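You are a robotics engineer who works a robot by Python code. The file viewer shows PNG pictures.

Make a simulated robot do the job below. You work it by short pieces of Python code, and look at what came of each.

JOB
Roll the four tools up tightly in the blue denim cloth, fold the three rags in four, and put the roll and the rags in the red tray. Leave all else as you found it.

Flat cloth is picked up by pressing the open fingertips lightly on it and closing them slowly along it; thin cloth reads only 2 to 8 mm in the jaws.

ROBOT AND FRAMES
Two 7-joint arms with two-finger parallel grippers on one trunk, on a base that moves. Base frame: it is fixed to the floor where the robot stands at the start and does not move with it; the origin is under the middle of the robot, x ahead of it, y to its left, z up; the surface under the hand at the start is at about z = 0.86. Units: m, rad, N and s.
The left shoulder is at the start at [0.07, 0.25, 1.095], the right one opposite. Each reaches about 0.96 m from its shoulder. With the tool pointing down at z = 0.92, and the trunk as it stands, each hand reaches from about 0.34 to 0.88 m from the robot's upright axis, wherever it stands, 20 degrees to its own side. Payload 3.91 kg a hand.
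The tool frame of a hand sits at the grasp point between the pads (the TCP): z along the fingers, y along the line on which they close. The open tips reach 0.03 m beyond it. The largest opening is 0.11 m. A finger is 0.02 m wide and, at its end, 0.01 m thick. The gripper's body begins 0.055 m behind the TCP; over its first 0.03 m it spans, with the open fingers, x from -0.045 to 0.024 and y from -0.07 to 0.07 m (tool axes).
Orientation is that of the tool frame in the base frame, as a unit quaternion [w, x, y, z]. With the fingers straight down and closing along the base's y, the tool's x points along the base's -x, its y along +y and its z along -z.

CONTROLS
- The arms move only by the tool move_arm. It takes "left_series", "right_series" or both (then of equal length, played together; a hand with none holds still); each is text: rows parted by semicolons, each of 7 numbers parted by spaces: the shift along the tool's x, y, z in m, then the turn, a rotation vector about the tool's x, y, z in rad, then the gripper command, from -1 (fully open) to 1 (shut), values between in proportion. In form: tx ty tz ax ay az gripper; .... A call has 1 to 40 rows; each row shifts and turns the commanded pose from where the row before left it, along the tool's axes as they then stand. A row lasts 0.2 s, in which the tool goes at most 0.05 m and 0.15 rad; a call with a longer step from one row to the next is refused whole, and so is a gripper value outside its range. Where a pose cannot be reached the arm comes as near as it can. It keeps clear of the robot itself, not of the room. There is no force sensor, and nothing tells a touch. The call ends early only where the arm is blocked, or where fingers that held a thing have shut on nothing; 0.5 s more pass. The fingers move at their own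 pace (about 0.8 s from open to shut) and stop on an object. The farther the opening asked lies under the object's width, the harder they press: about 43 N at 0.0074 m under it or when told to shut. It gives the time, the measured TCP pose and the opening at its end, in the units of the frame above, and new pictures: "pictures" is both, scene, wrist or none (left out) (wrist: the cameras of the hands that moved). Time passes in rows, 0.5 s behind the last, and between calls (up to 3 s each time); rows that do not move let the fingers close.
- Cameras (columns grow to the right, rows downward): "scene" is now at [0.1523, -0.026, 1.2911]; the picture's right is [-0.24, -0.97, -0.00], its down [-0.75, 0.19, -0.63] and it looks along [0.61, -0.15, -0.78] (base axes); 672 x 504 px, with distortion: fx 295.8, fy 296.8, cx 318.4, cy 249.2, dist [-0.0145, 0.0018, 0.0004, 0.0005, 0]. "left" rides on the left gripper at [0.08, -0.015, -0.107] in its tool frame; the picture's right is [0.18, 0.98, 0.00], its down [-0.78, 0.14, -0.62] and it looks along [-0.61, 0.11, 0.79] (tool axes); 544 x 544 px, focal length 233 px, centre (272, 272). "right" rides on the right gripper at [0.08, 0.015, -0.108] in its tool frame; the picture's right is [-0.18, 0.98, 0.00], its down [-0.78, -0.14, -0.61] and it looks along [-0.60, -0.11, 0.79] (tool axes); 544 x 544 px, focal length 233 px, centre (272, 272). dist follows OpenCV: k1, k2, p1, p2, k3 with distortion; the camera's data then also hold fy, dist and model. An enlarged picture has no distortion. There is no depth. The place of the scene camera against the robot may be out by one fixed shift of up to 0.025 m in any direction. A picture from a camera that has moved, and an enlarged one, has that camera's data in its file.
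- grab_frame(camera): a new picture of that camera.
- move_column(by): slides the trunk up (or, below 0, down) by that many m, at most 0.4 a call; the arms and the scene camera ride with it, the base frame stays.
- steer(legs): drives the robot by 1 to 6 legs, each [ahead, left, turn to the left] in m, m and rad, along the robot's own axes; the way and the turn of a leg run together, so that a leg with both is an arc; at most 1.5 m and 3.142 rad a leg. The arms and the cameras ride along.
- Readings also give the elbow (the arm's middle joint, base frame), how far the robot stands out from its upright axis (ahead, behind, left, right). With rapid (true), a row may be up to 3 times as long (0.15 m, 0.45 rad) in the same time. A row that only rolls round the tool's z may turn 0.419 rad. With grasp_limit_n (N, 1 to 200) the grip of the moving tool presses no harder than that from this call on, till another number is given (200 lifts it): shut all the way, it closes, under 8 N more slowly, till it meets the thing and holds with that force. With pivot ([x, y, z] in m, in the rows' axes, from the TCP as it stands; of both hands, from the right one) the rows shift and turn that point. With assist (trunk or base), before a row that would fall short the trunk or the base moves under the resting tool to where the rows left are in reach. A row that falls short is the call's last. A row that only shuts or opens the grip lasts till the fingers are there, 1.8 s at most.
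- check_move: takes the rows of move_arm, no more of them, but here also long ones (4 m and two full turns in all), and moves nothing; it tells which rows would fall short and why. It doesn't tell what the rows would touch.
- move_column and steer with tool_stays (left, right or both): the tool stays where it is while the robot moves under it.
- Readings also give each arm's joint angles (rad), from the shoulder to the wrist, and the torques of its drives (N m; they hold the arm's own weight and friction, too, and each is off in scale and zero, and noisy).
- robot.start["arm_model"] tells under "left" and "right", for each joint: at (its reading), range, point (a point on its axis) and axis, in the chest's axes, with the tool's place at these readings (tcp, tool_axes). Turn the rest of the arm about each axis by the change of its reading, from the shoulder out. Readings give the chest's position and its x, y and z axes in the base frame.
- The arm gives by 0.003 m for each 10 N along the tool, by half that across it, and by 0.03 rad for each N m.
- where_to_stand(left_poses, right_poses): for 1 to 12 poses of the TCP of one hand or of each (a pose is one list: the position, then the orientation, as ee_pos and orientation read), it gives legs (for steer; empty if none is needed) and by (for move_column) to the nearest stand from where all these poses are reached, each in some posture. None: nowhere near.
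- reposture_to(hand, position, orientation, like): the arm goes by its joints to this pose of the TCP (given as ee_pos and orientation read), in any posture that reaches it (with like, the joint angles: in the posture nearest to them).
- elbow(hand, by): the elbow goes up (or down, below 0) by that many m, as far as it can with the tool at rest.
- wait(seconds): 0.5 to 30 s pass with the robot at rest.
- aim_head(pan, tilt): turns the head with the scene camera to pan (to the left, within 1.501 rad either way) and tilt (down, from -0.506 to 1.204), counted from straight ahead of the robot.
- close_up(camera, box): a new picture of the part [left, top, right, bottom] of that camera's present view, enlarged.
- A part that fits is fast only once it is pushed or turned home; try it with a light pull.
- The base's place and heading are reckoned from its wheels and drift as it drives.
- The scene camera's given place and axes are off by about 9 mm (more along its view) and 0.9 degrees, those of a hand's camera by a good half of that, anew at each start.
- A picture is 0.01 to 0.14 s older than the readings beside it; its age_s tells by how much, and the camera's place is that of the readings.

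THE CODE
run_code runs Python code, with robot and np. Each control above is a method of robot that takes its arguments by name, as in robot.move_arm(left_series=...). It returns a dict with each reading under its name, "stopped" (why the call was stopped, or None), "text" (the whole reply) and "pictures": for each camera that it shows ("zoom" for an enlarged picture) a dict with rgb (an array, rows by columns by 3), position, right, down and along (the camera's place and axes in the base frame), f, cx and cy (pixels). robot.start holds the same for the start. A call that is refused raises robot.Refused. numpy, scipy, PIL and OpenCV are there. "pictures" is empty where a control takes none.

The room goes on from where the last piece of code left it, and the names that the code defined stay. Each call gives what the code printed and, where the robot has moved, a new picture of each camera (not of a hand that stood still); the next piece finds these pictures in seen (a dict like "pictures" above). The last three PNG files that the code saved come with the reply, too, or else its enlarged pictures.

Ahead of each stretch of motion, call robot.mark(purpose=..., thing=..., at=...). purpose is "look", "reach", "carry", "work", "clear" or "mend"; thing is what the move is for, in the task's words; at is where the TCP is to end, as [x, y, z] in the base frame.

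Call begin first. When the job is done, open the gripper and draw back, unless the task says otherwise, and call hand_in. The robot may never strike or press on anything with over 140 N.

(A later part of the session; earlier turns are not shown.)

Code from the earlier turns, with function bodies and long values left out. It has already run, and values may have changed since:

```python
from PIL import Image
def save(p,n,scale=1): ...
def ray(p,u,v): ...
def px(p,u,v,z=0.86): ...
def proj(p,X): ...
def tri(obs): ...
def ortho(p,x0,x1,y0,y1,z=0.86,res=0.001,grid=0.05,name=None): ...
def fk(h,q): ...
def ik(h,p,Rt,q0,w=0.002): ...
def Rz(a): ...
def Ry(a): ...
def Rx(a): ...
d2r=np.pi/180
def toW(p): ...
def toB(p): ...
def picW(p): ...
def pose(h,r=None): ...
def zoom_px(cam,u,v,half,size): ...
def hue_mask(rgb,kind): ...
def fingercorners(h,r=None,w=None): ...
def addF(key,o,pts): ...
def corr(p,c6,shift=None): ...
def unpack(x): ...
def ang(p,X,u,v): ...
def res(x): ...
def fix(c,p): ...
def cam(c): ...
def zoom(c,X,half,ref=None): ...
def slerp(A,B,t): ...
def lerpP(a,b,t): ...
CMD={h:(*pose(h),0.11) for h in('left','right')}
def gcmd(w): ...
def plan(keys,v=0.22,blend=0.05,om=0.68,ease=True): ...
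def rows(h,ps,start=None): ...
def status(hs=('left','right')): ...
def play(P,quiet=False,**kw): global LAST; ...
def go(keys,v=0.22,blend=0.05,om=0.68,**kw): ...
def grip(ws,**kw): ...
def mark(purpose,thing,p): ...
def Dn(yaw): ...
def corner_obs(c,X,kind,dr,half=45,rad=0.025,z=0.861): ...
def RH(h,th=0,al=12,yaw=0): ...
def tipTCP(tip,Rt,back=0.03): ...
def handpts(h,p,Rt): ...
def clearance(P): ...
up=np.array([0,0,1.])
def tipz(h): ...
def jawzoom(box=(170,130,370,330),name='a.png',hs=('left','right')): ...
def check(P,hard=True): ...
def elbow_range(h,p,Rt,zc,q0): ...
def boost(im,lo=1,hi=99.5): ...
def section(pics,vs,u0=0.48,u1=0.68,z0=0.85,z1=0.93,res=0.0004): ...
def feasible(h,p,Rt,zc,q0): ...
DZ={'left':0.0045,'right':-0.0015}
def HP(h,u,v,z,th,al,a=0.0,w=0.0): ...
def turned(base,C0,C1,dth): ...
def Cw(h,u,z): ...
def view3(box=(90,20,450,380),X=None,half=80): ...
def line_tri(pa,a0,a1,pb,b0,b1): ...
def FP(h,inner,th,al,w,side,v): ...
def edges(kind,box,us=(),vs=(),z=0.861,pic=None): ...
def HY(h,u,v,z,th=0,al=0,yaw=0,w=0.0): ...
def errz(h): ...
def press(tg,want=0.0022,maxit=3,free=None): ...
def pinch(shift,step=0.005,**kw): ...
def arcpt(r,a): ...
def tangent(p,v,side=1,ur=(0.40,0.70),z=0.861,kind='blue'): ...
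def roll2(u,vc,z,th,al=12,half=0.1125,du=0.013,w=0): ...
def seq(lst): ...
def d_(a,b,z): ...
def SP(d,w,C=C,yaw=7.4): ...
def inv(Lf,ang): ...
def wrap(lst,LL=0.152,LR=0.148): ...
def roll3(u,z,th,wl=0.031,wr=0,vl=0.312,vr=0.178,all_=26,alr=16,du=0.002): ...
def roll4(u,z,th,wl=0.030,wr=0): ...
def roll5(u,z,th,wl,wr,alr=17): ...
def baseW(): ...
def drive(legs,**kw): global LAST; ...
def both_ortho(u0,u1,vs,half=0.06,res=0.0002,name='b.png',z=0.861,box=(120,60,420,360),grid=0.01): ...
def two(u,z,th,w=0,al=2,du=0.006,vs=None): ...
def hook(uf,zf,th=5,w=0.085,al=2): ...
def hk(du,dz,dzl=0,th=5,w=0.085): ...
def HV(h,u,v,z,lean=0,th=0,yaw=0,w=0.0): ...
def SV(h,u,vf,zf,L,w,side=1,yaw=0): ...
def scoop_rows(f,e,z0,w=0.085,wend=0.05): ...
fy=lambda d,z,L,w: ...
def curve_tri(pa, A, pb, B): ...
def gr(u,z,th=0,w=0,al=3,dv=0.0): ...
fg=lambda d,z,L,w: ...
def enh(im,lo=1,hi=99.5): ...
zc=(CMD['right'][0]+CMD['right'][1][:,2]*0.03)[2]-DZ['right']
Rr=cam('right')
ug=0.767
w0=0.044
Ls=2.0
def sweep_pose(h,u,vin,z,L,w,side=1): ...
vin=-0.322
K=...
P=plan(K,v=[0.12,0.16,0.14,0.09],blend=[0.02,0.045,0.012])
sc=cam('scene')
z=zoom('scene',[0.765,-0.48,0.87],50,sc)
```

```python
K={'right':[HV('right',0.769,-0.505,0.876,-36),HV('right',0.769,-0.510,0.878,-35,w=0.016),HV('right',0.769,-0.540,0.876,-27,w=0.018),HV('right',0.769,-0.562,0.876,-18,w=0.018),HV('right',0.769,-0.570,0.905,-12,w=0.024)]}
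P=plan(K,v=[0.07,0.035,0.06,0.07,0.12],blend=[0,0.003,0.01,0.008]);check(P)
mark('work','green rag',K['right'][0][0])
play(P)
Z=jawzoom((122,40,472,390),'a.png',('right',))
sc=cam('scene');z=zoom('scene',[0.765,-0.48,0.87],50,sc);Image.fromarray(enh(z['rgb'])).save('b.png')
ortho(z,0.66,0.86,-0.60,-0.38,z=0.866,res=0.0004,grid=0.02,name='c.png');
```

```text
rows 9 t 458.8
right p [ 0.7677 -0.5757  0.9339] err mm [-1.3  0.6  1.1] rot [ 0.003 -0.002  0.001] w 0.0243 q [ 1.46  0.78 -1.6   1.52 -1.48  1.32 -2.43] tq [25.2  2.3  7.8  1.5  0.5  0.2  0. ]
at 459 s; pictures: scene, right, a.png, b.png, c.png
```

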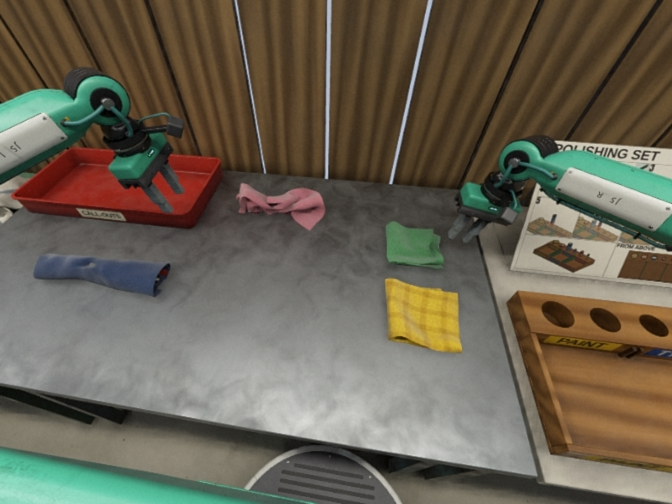

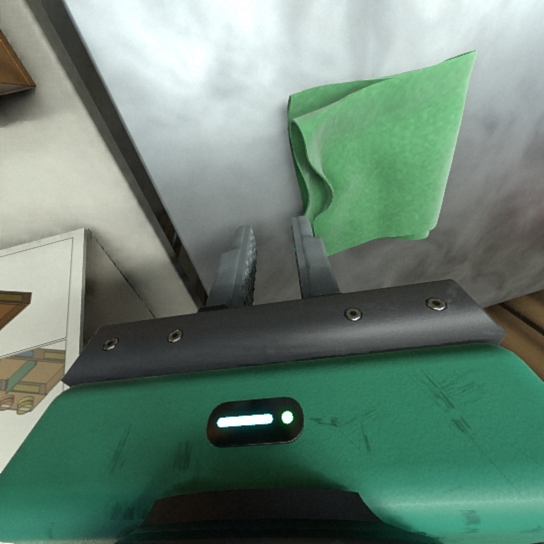

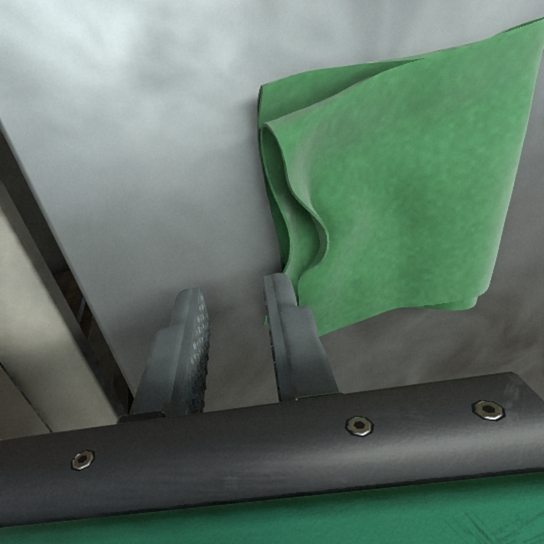

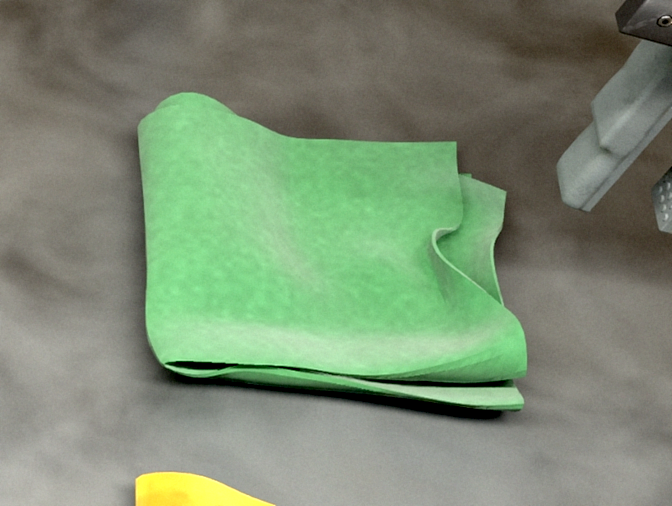

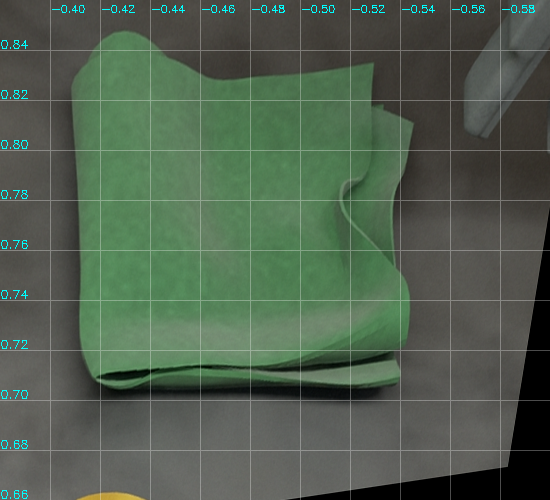

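```python
sc=cam('scene');zp=zoom('scene',[0.875,-0.115,0.87],56,sc)
Image.fromarray(enh(zp['rgb'])).resize((1344,1008),Image.BICUBIC).save('a.png')
zl=zoom('left',[0.88,-0.06,0.87],75);zr=zoom('right',[0.88,-0.13,0.87],60)
Image.fromarray(np.hstack([enh(zl['rgb']),enh(zr['rgb'])])).save('b.png')
ortho(zp,0.76,1.0,-0.28,0.06,z=0.866,res=0.0003,grid=0.02,name='c.png');
```

```text
at 459 s; pictures: a.png, b.png, c.png
```

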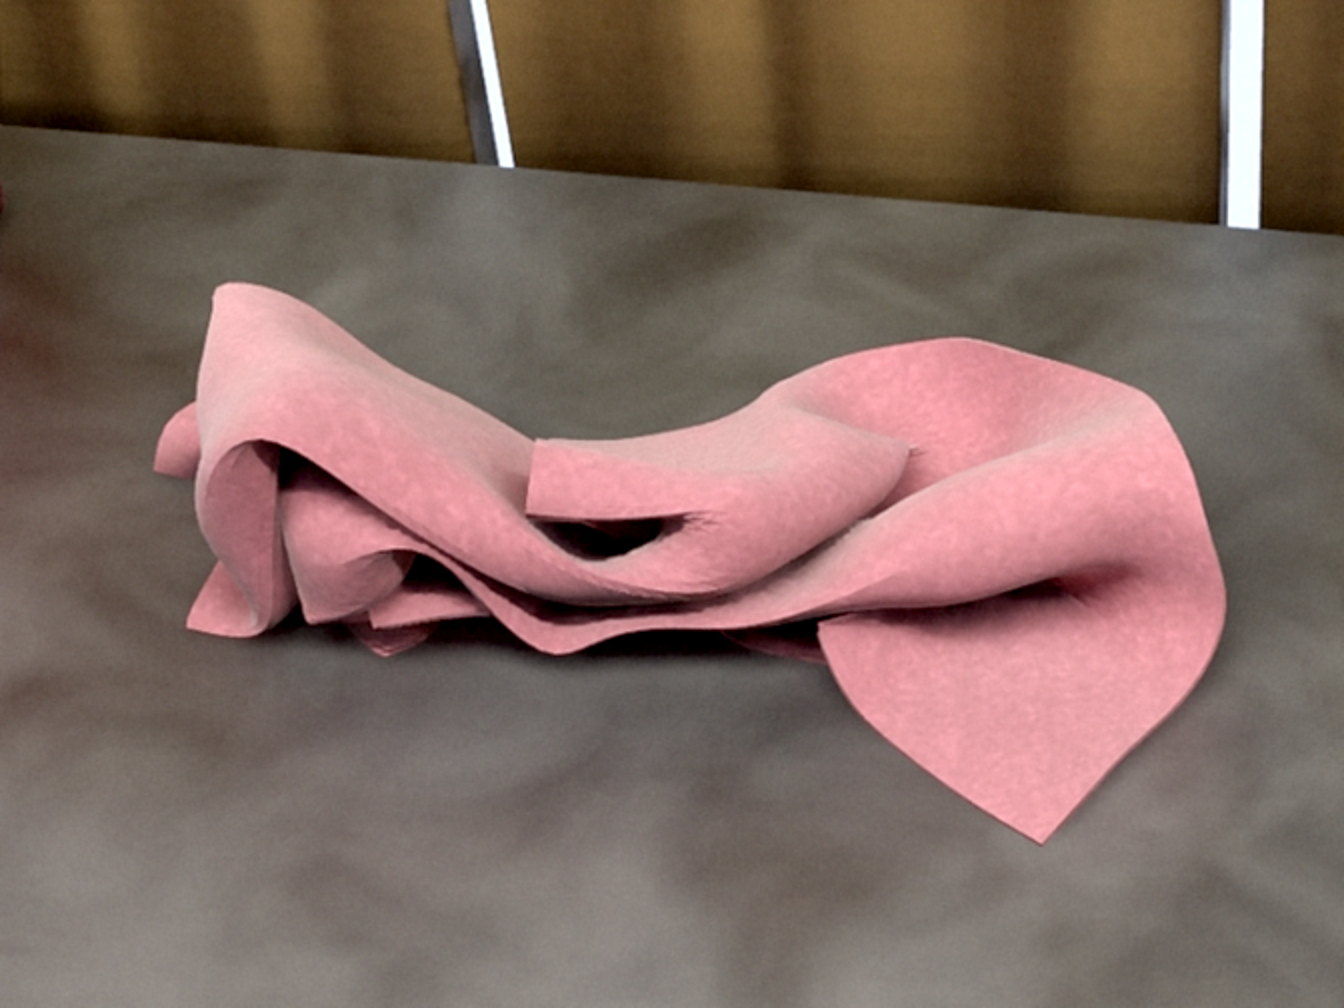

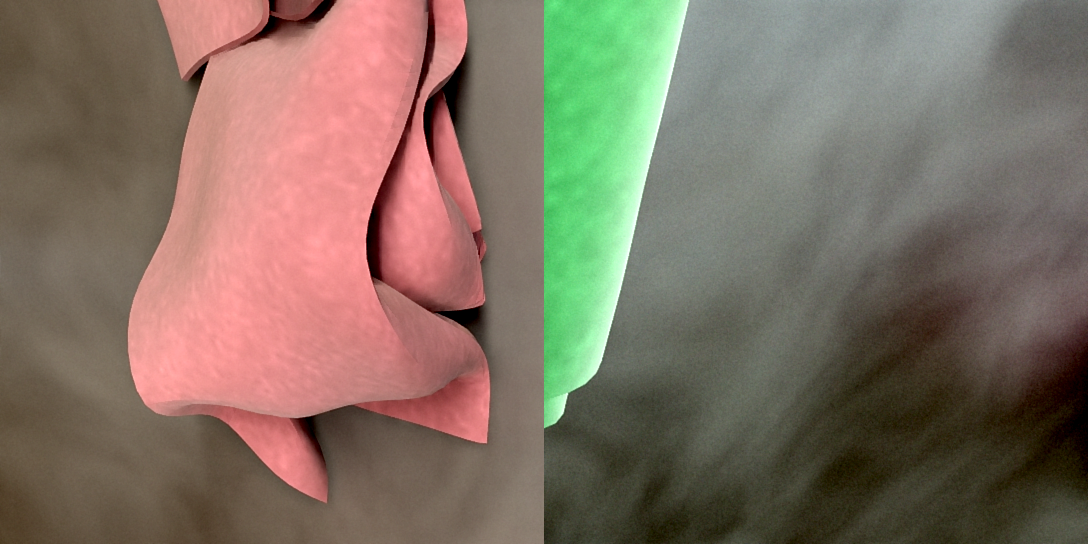

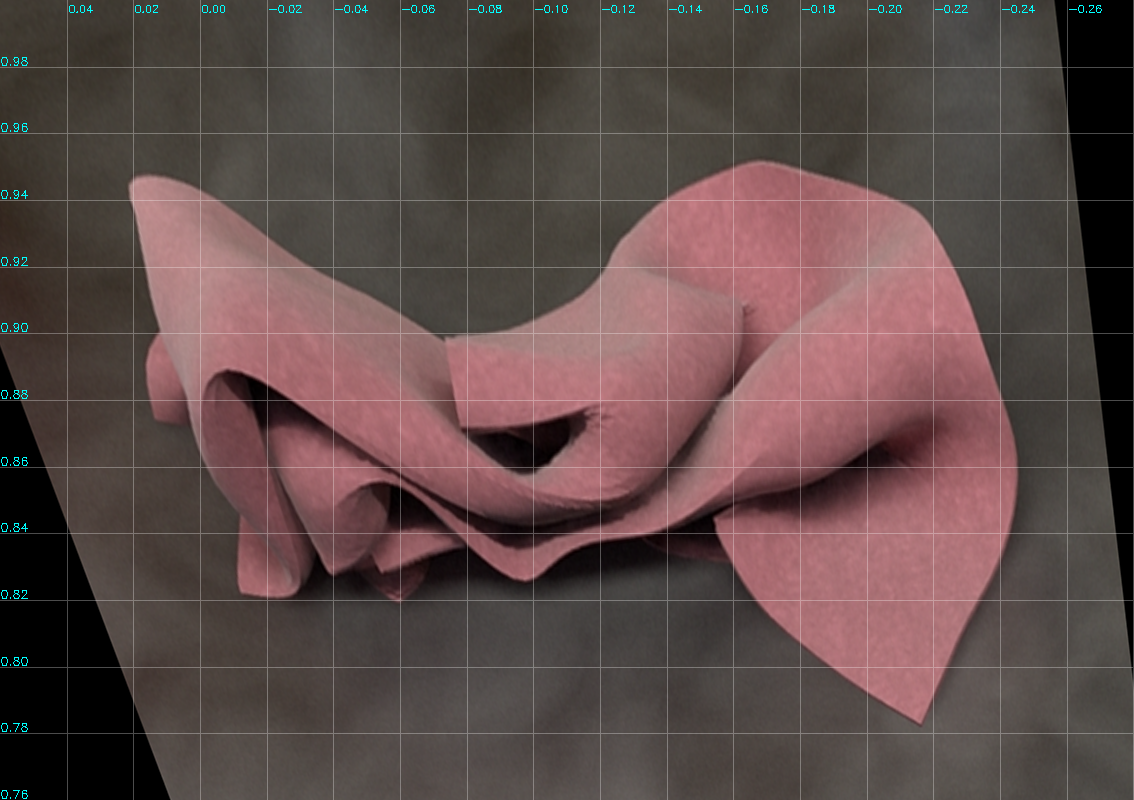

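```python
K={'right':[HY('right',0.765,-0.47,0.945,0,8,65,0.03),HY('right',0.775,-0.27,0.965,0,3,25,0.04),HY('right',0.795,-0.20,0.95,3,0,13,0.044)]}
P=plan(K,v=0.24,blend=[0.05,0.05]);print(clearance(P));check(P)
mark('reach','pink rag',K['right'][-1][0])
play(P)
zr=zoom('right',[0.875,-0.16,0.87],120);Image.fromarray(enh(zr['rgb'])).resize((1000,1000),Image.BICUBIC).save('a.png')
zl=zoom('left',[0.87,-0.07,0.88],45);Image.fromarray(enh(zl['rgb'])).resize((900,900),Image.BICUBIC).save('b.png')
```

```text
0.116
rows 12 t 461.6
right p [ 0.7921 -0.1992  0.9794] err mm [-1.3  1.1  0.9] rot [-0.006  0.002 -0.003] w 0.0439 q [ 1.6  -0.13 -1.69  0.93 -1.52  1.45 -0.74] tq [28.4  0.9  5.8  0.3  0.2  0.3  0. ]
at 462 s; pictures: scene, right, a.png, b.png
```

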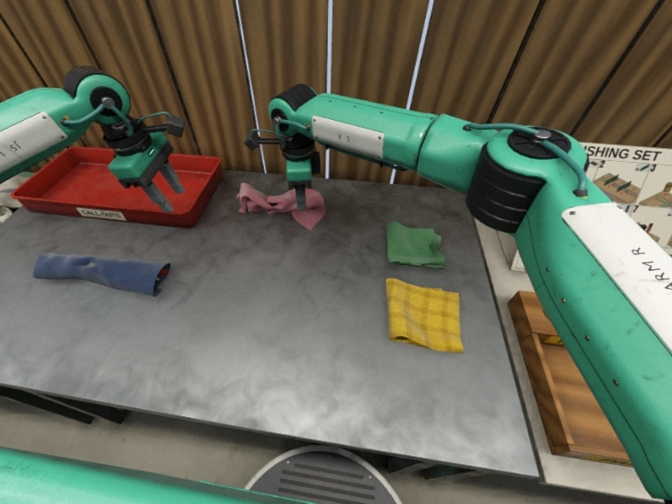

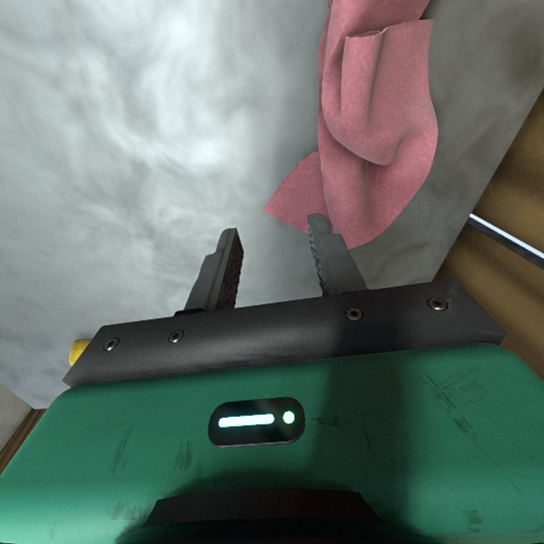

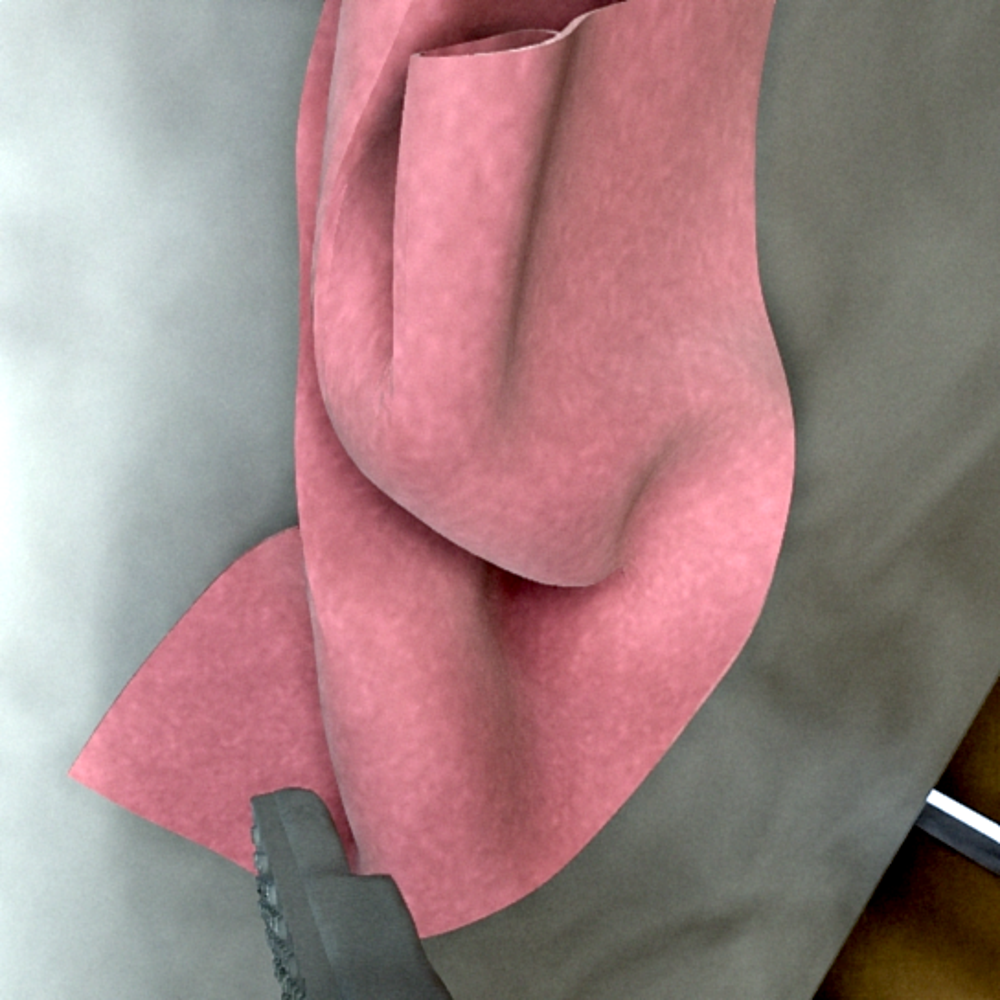

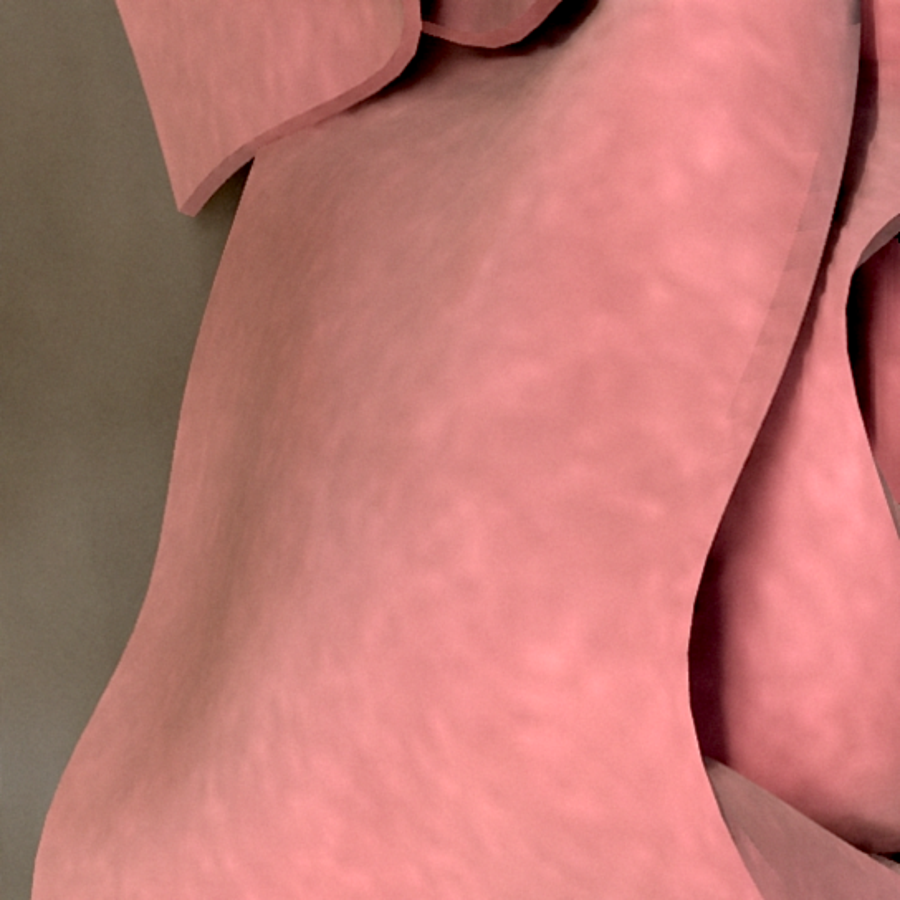

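```python
Rr=cam('right');L=cam('left')
s=544/1000
def sp(x,y): return (zp,x/2,y/2)
print('A',tri([(zr,70*s,773*s),sp(1042,843)]))
zc=fix('right',robot.close_up(camera='right',box=[310,0,460,150])['pictures']['zoom']);Image.fromarray(enh(zc['rgb'])).resize((1088,1088),Image.BICUBIC).save('a.png')
sl=544/900
print('C',tri([(Rr,433,19),(zl,183*sl,211*sl)]))
print('pleat near',tri([(zr,411*s,55*s),sp(527,515)]))
for q in [(425,937),(600,830),(755,630),(794,450),(757,250),(770,20)]: print(q,px(zr,q[0]*s,q[1]*s,0.868),px(zr,q[0]*s,q[1]*s,0.885))
zl2=zoom('left',[0.87,-0.03,0.88],100);Image.fromarray(enh(zl2['rgb'])).resize((900,900),Image.BICUBIC).save('b.png')
print(L['position'],Rr['position'])
```

```text
A (array([ 0.7883, -0.218 ,  0.8641]), [np.float64(0.00299378006145951), np.float64(0.0029937800614596353)])
C (array([ 0.9102, -0.0821,  0.851 ]), [np.float64(0.0035199874100959004), np.float64(0.003519987410095669)])
pleat near (array([ 0.8311, -0.099 ,  0.9036]), [np.float64(0.00391601334175708), np.float64(0.003916013341757166)])
(425, 937) [ 0.8854 -0.2635  0.868 ] [ 0.8774 -0.2527  0.885 ]
(600, 830) [ 0.9222 -0.2317  0.868 ] [ 0.9113 -0.2234  0.885 ]
(755, 630) [ 0.9398 -0.1833  0.868 ] [ 0.9275 -0.1789  0.885 ]
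(794, 450) [ 0.9319 -0.1494  0.868 ] [ 0.9202 -0.1476  0.885 ]
(757, 250) [ 0.91   -0.1194  0.868 ] [ 0.9   -0.12   0.885]
(770, 20) [ 0.8988 -0.0913  0.868 ] [ 0.8898 -0.0942  0.885 ]
[ 0.6876 -0.0147  1.1625] [ 0.7837 -0.1272  1.0834]
at 462 s; pictures: a.png, b.png
```

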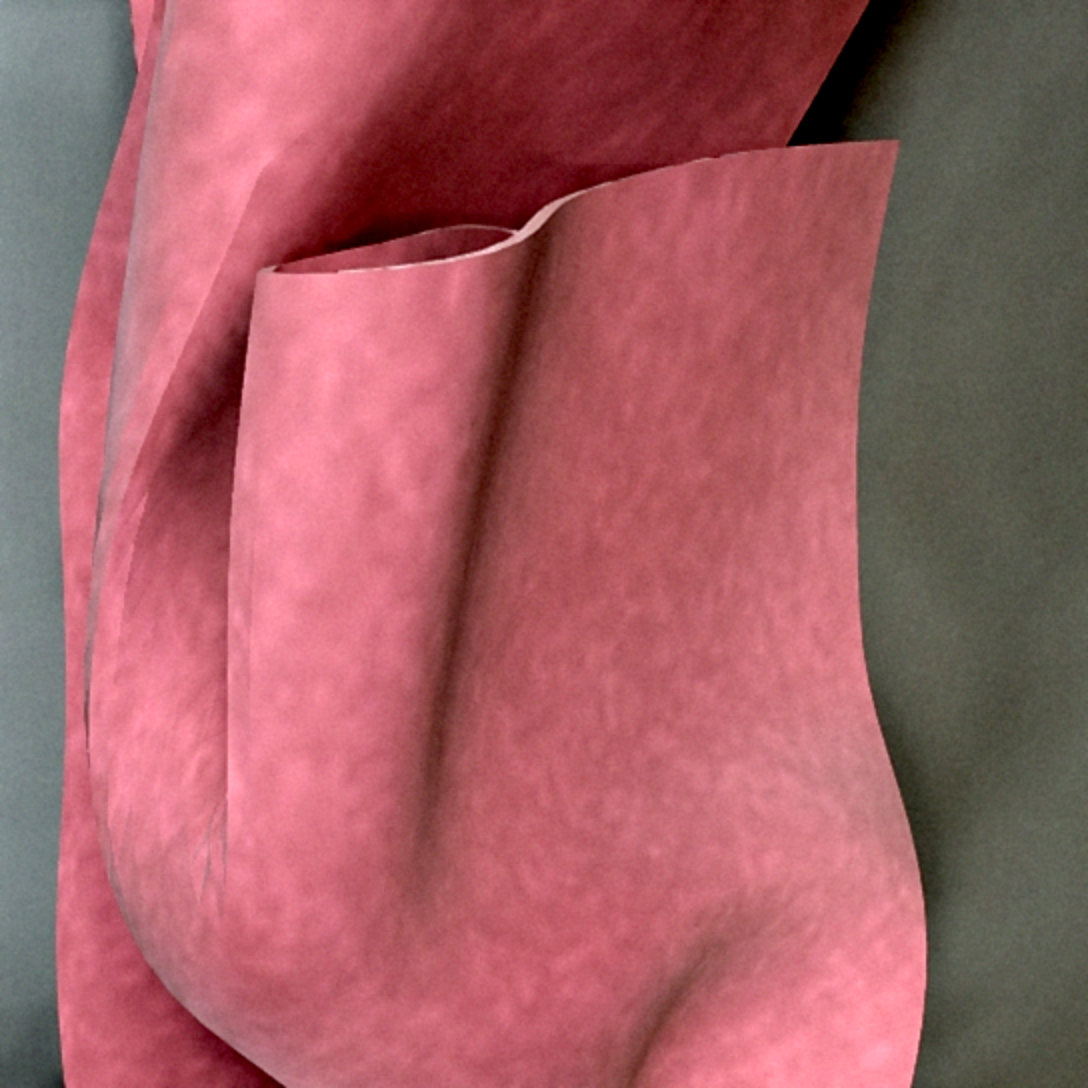

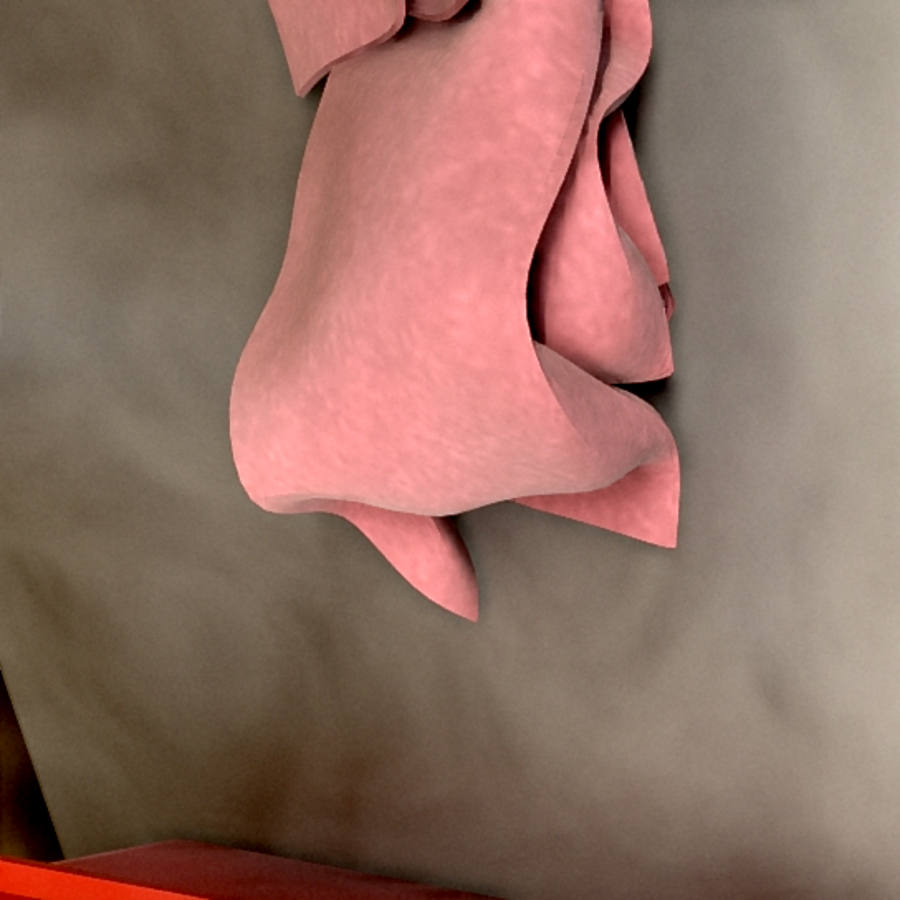

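```python
ortho(zr,0.76,0.96,-0.29,-0.07,z=0.862,res=0.00025,grid=0.01,name='a.png')
print('A',px(zr,70*s,773*s,0.862),'edge pt',px(zr,252*s,875*s,0.862),'other edge',px(zr,160*s,650*s,0.864))
print('scene A',px(zp,1042/2,843/2,0.862),[px(zp,x/2,y/2,0.862) for x,y in ((1120,757),(1190,693),(1226,600),(1205,520))])
```

```text
A [ 0.7899 -0.2216  0.862 ] edge pt [ 0.8377 -0.2486  0.862 ] other edge [ 0.8092 -0.192   0.864 ]
scene A [ 0.7877 -0.2154  0.862 ] [array([ 0.8163, -0.228 ,  0.862 ]), array([ 0.8388, -0.2404,  0.862 ]), array([ 0.8707, -0.2441,  0.862 ]), array([ 0.8977, -0.2354,  0.862 ])]
at 462 s; pictures: a.png
```

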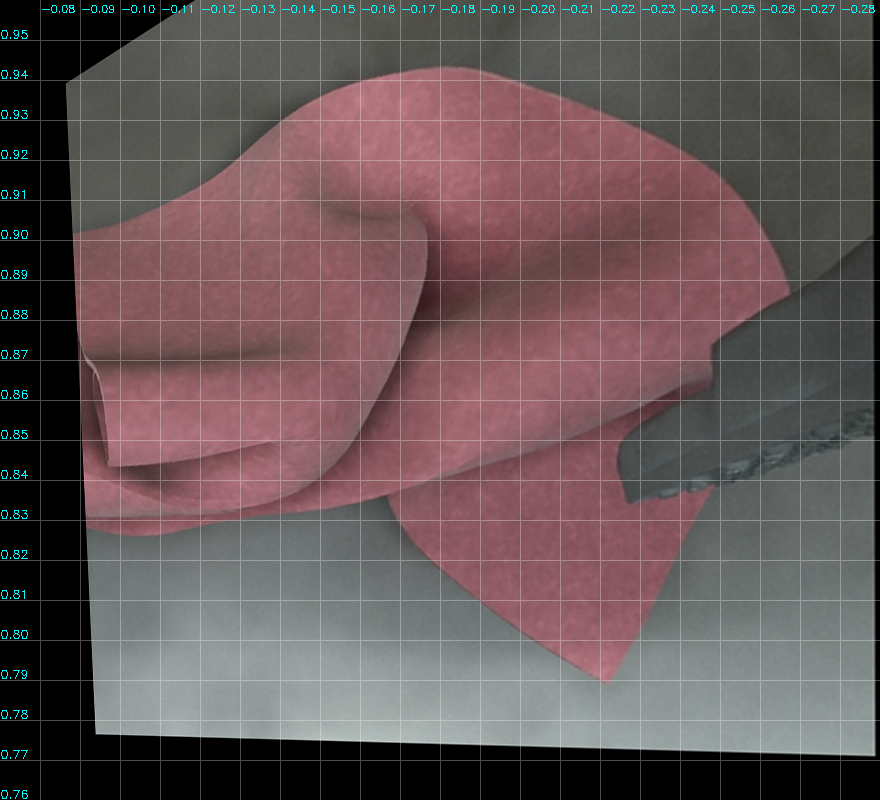

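```python
ya=-28;dA=np.array([np.cos(ya*d2r),np.sin(ya*d2r),0])
K={'right':[HY('right',0.822,-0.224,0.90,0,0,ya,0.046),HY('right',0.8255,-0.226,0.869,0,0,ya,0.046),HY('right',0.8255,-0.226,0.8588,0,0,ya,0.046)]}
P=plan(K,v=[0.16,0.1,0.035],blend=[0.015,0]);check(P)
mark('reach','pink rag',K['right'][-1][0])
play(P,quiet=True);print('held back',round(1000*errz('right'),1))
if errz('right')<0.002:
    p,Rt,w=CMD['right'];play({'right':[(p-up*0.002,Rt,w)]},quiet=True);print('held back',round(1000*errz('right'),1))
pinch({'right':dA},step=0.006)
Z=jawzoom((122,60,422,360),'a.png',('right',))
```

```text
held back 3.0
rows 9 t 465.8
right p [ 0.8445 -0.2344  0.8906] err mm [-1.3  2.4  3.3] rot [-0.004 -0.006 -0.002] w 0.0023 q [ 1.45 -0.21 -1.74  0.56 -1.52  1.4  -0.3 ] tq [27.3  0.8  2.1  0.4  0.1  0.2 -0.1]
at 466 s; pictures: scene, right, a.png
```

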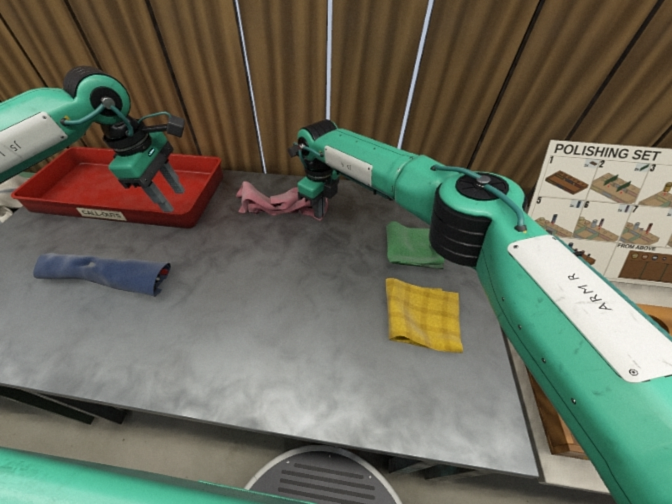

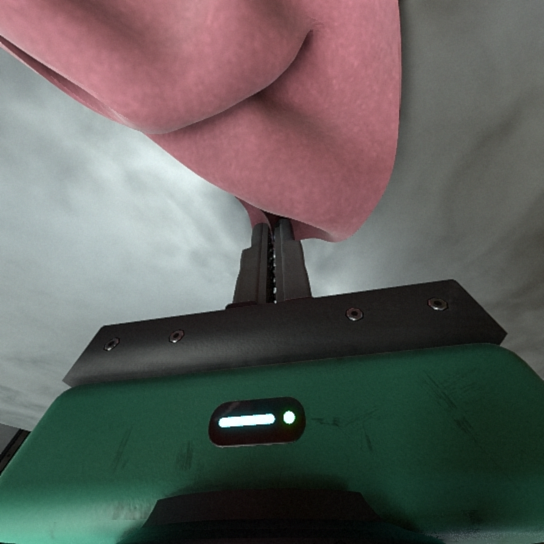

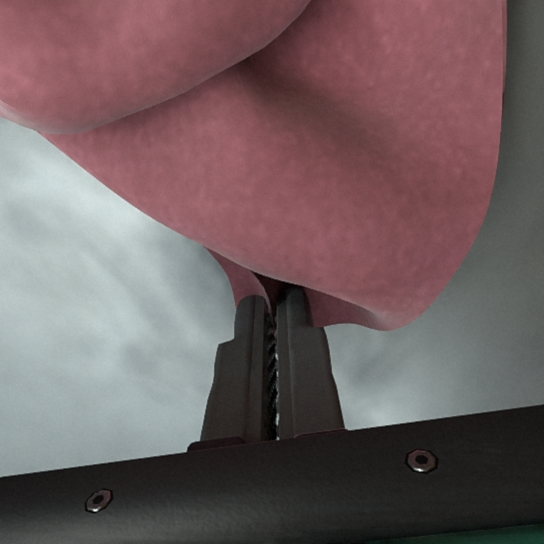

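```python
K={'right':[HY('right',0.838,-0.255,0.88,0,4,-12),HY('right',0.835,-0.278,0.898,0,8,45),HV('right',0.84,-0.283,0.90,-18,0,-5),HV('right',0.84,-0.283,0.90,-18,0,-5)],
   'left':[HY('left',0.72,0.04,1.005,5,6,-10,0.046),HY('left',0.81,-0.03,0.98,3,4,-45,0.046),HV('left',0.89,-0.105,0.935,3,0,15,0.046),HV('left',0.898,-0.115,0.912,2,0,18,0.046)]}
P=plan(K,v=[0.15,0.2,0.2,0.1],blend=[0.01,0.04,0.012]);print(clearance(P));check(P)
mark('reach','pink rag',K['left'][-1][0])
play(P)
zl=fix('left',robot.close_up(camera='left',box=[122,90,422,390])['pictures']['zoom']);Image.fromarray(enh(zl['rgb'])).resize((900,900),Image.BICUBIC).save('a.png')
ortho(zl,0.82,0.96,-0.20,-0.04,z=0.864,res=0.0002,grid=0.01,name='b.png');
```

```text
0.072
rows 18 t 470.0
right p [ 0.838  -0.2915  0.9281] err mm [-1.1  0.7  1.1] rot [-0.006 -0.005  0.001] w 0.0025 q [ 1.44  0.15 -1.56  1.03 -1.5   1.24 -2.21] tq [29.7 -0.2  6.7  1.9  0.6  0.2 -0.1]
left p [ 0.8986 -0.114   0.9464] err mm [ 0.9  0.  -0.1] rot [0.002 0.004 0.002] w 0.0443 q [ 1.45  0.39 -1.45  0.89 -1.68  1.53 -2.33] tq [28.6  0.7  6.8 -0.7 -0.3 -0.3  0.2]
at 470 s; pictures: scene, right, left, a.png, b.png
```

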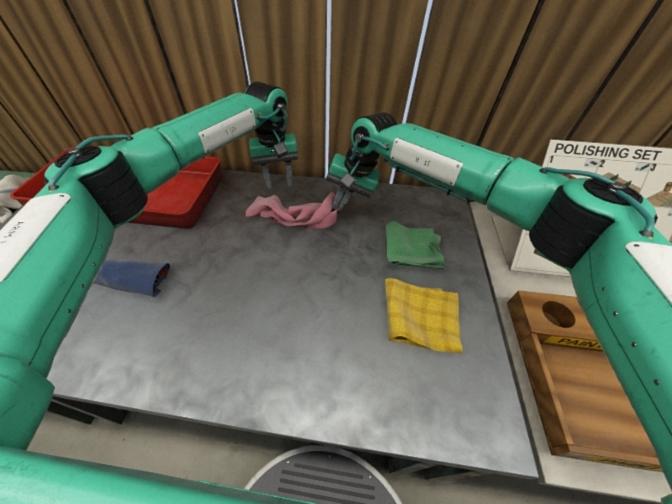

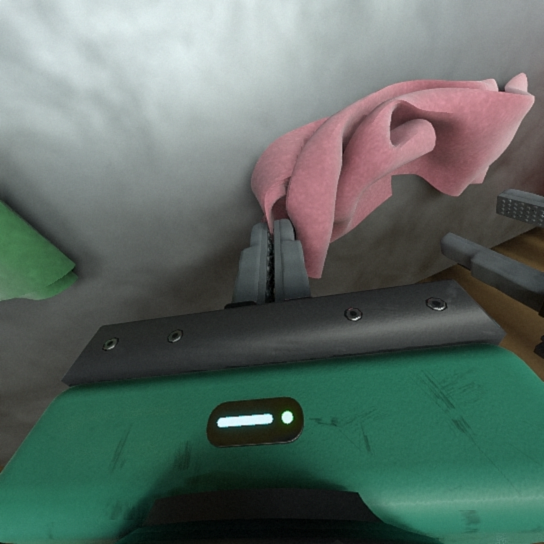

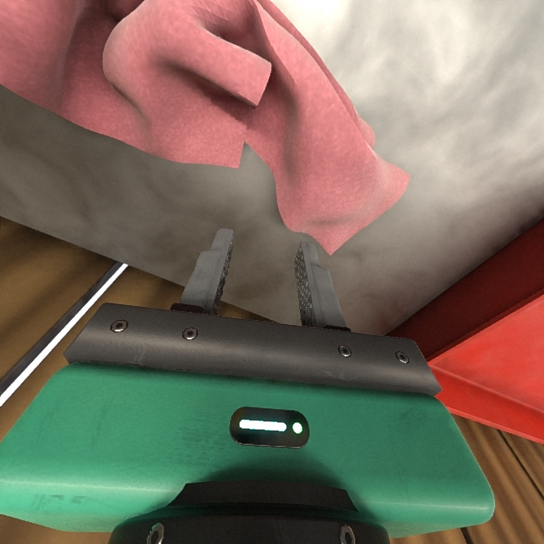

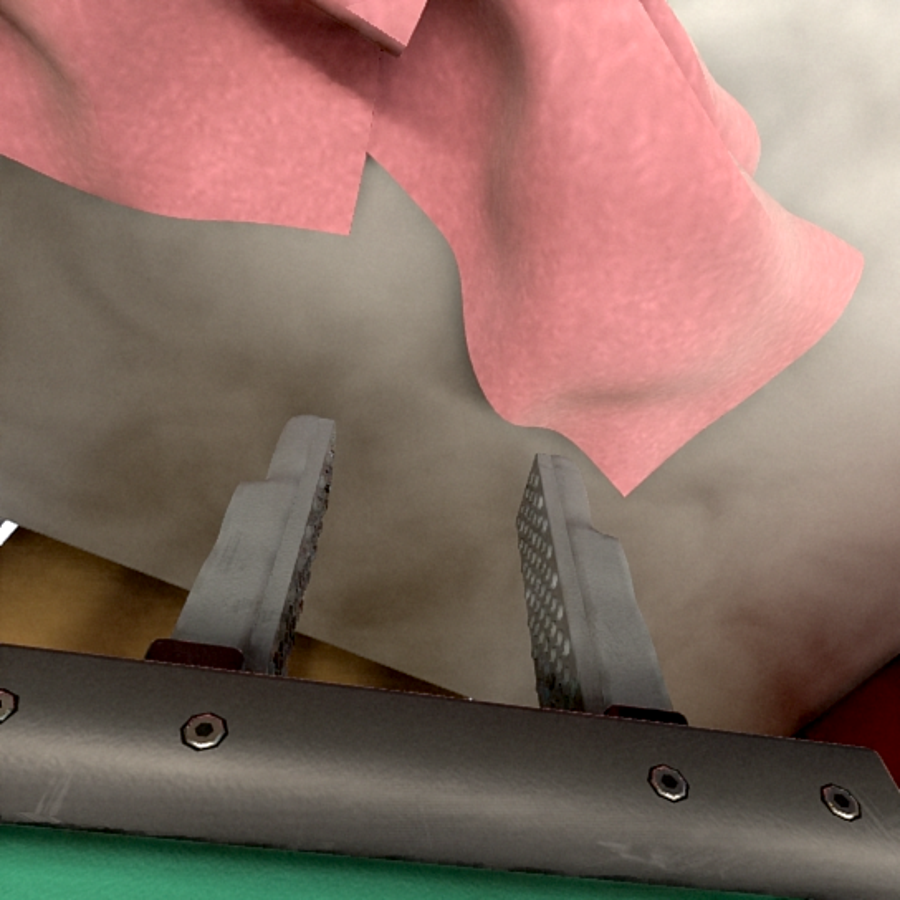

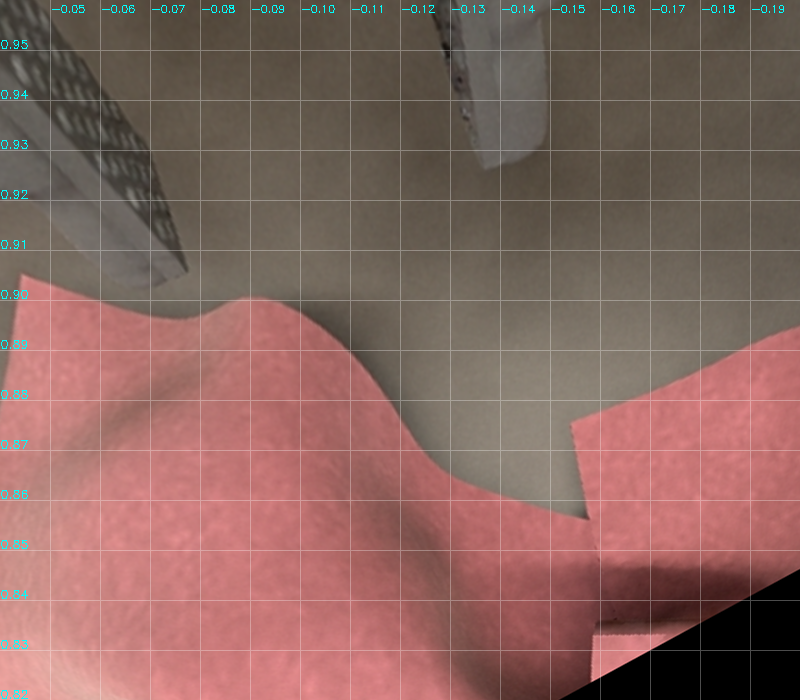

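```python
cC=(0.880,-0.188);yc=22
K={'right':[HV('right',0.84,-0.283,0.90,-30,15,-5),HV('right',0.84,-0.283,0.90,-36,22,-5)],
   'left':[HV('left',0.884,-0.175,0.90,1,0,yc,0.046),HV('left',*cC,0.878,0,0,yc,0.046)]}
P=plan(K,v=[0.14,0.1],blend=0.012);print(clearance(P));check(P)
mark('reach','pink rag',K['left'][-1][0])
play(P)
zl=fix('left',robot.close_up(camera='left',box=[122,90,422,390])['pictures']['zoom']);Image.fromarray(enh(zl['rgb'])).resize((900,900),Image.BICUBIC).save('a.png')
ortho(zl,0.82,0.94,-0.26,-0.11,z=0.863,res=0.0002,grid=0.01,name='b.png');
```

```text
0.022
rows 5 t 471.5
right p [ 0.8285 -0.2997  0.9218] err mm [-0.9  0.1  0.8] rot [ 0.    -0.004 -0.002] w 0.0025 q [ 1.35  0.38 -1.57  1.41 -1.8   0.73 -2.13] tq [27.8  0.3  8.2  2.3  0.4 -0.3 -0. ]
left p [ 0.8799 -0.1887  0.9129] err mm [-0.1 -0.7  0.4] rot [-0.002 -0.     0.004] w 0.0443 q [ 1.41  0.29 -1.48  0.93 -1.72  1.5  -2.12] tq [28.   0.9  7.5 -0.5 -0.2 -0.3  0.2]
at 472 s; pictures: scene, right, left, a.png, b.png
```

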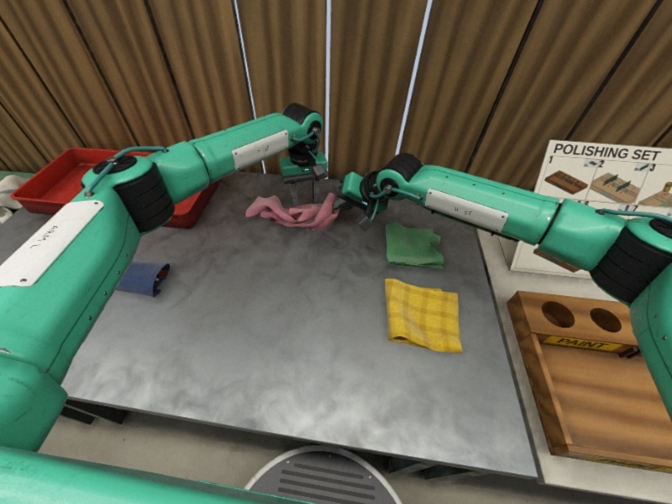

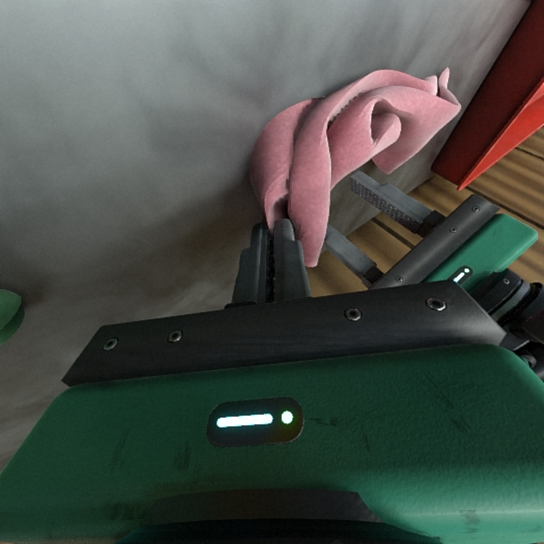

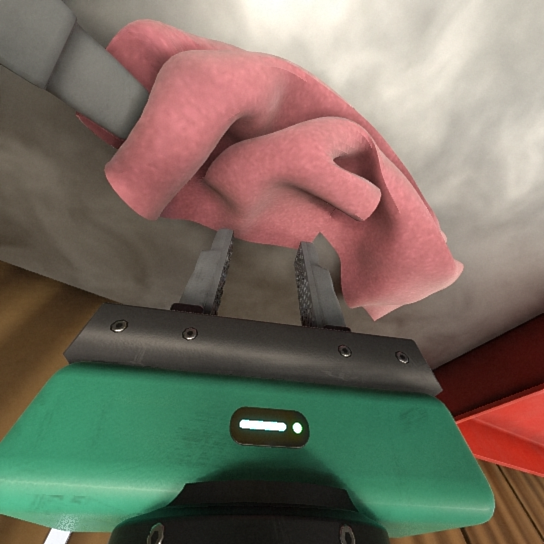

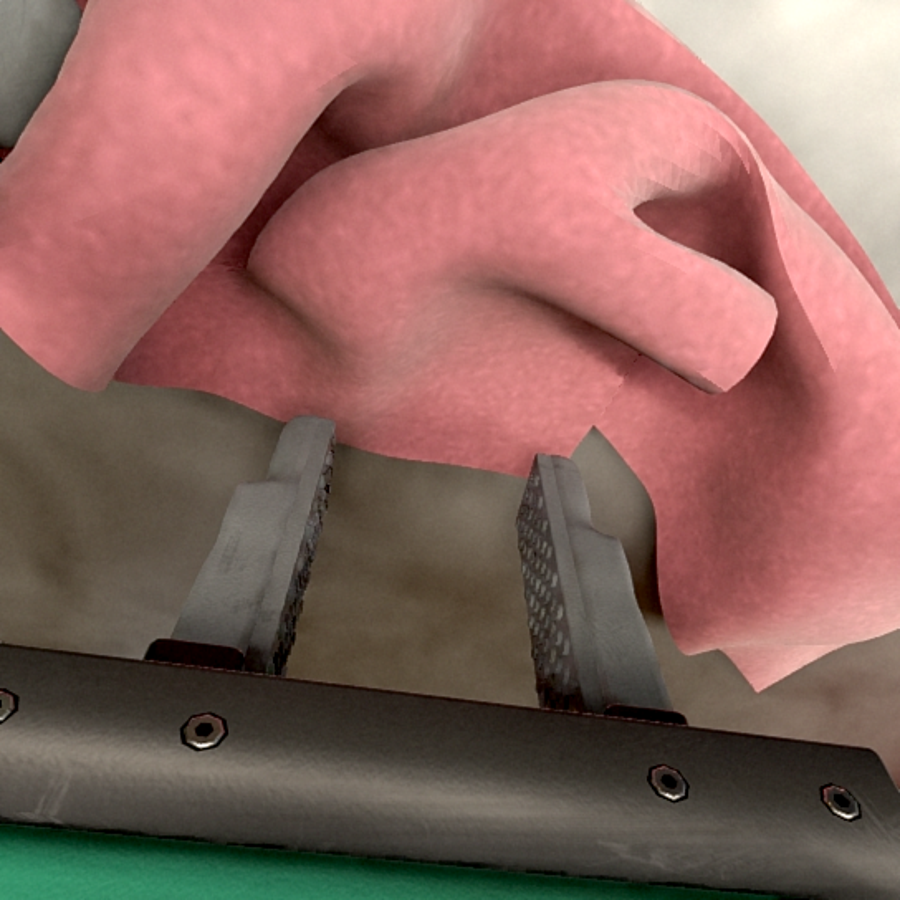

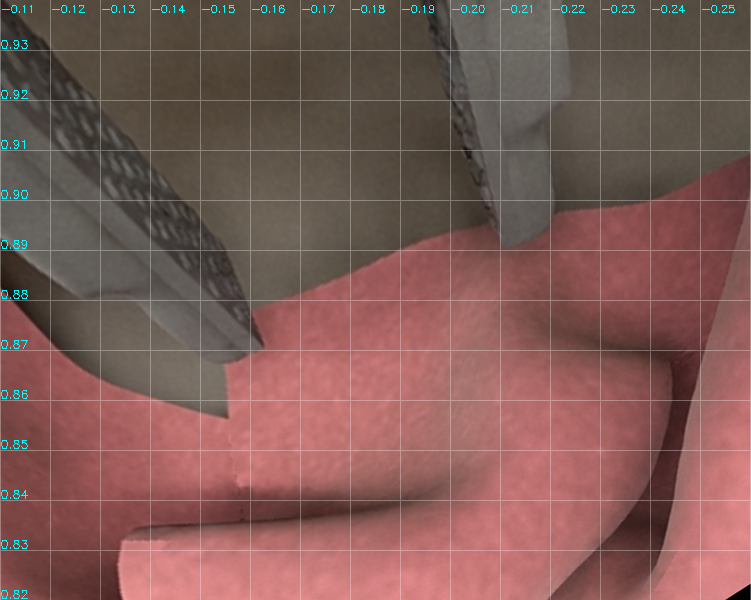

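```python
t=HV('left',0.883,-0.187,0.859,0,0,yc,0.046)
mark('reach','pink rag',t[0])
go({'left':[t]},v=0.04,quiet=True);print('held back',round(1000*errz('left'),1))
if errz('left')<0.002:
    p,Rt,w=CMD['left'];play({'left':[(p-up*0.002,Rt,w)]},quiet=True);print('held back',round(1000*errz('left'),1))
pinch({'left':0.5*np.array([np.sin(yc*d2r),-np.cos(yc*d2r),0])},step=0.006)
Z=jawzoom((122,60,422,360),'a.png',('left',))
```

```text
held back 3.5
rows 9 t 474.5
left p [ 0.8883 -0.1985  0.8971] err mm [ 1.  -0.8  3.6] rot [-0.     0.002  0.003] w 0.0065 q [ 1.39  0.24 -1.49  0.84 -1.72  1.48 -2.15] tq [24.  -0.4  5.1 -1.  -0.2 -0.6  0.2]
at 475 s; pictures: scene, left, a.png
```

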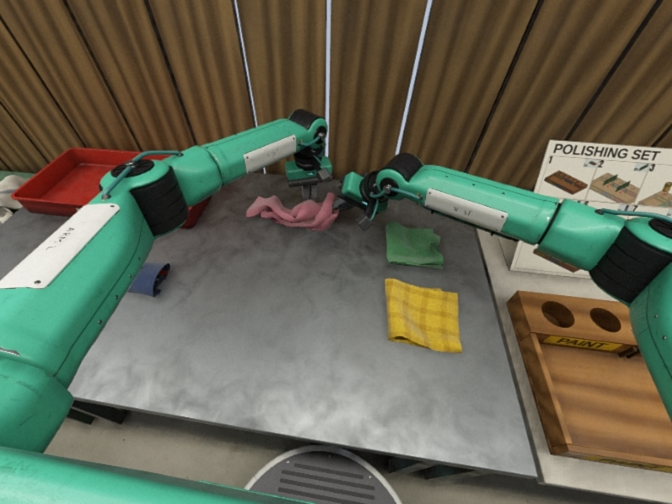

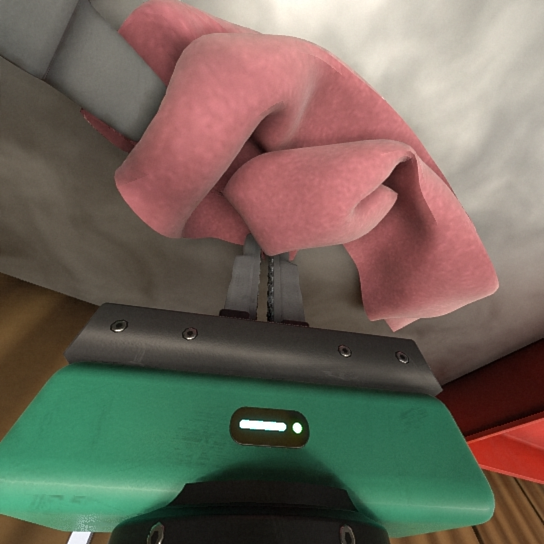

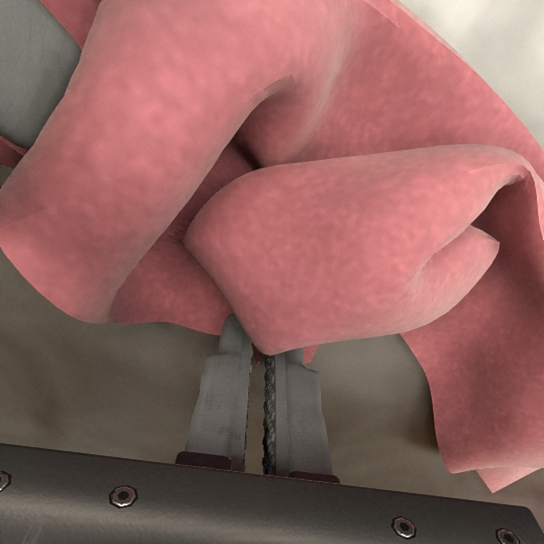

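```python
def pk(u,z,th,sep,vc=-0.185,w=0,ln=10): return {'left':HV('left',u,vc+sep/2,z,ln,th,0,w),'right':HV('right',u,vc-sep/2,z,-ln,th,0,w)}
a={'left':HV('left',0.875,-0.17,0.915,5,8,15),'right':HV('right',0.845,-0.283,0.925,-28,20,-3)}
K=seq([a,pk(0.82,1.03,25,0.16,-0.195,ln=14),pk(0.72,1.185,40,0.17)])
P=plan(K,v=[0.12,0.2,0.2],blend=[0.03,0.06]);print(clearance(P));check(P)
mark('work','pink rag',K['right'][-1][0])
play(P)
sc=cam('scene');z=zoom('scene',[0.72,-0.185,1.04],125,sc);Image.fromarray(enh(z['rgb'])).resize((1008,756),Image.BICUBIC).save('b.png')
```

```text
0.016
rows 12 t 478.0
left p [ 0.7004 -0.094   1.2124] err mm [-0.6  0.8  0.3] rot [-0.003  0.003  0.004] w 0.0023 q [ 1.68  1.   -1.23  2.08 -1.83  1.43 -2.12] tq [17.2 -0.4  9.3 -3.3 -0.6 -0.6  0.1]
right p [ 0.6984 -0.2742  1.2066] err mm [-2.6  1.   0.5] rot [0.004 0.001 0.006] w 0.0025 q [ 1.94  0.3  -1.56  1.83 -1.89  1.39 -1.61] tq [23.8  2.4  7.5 -2.1 -0.3  0.2 -0.1]
at 478 s; pictures: scene, right, left, b.png
```

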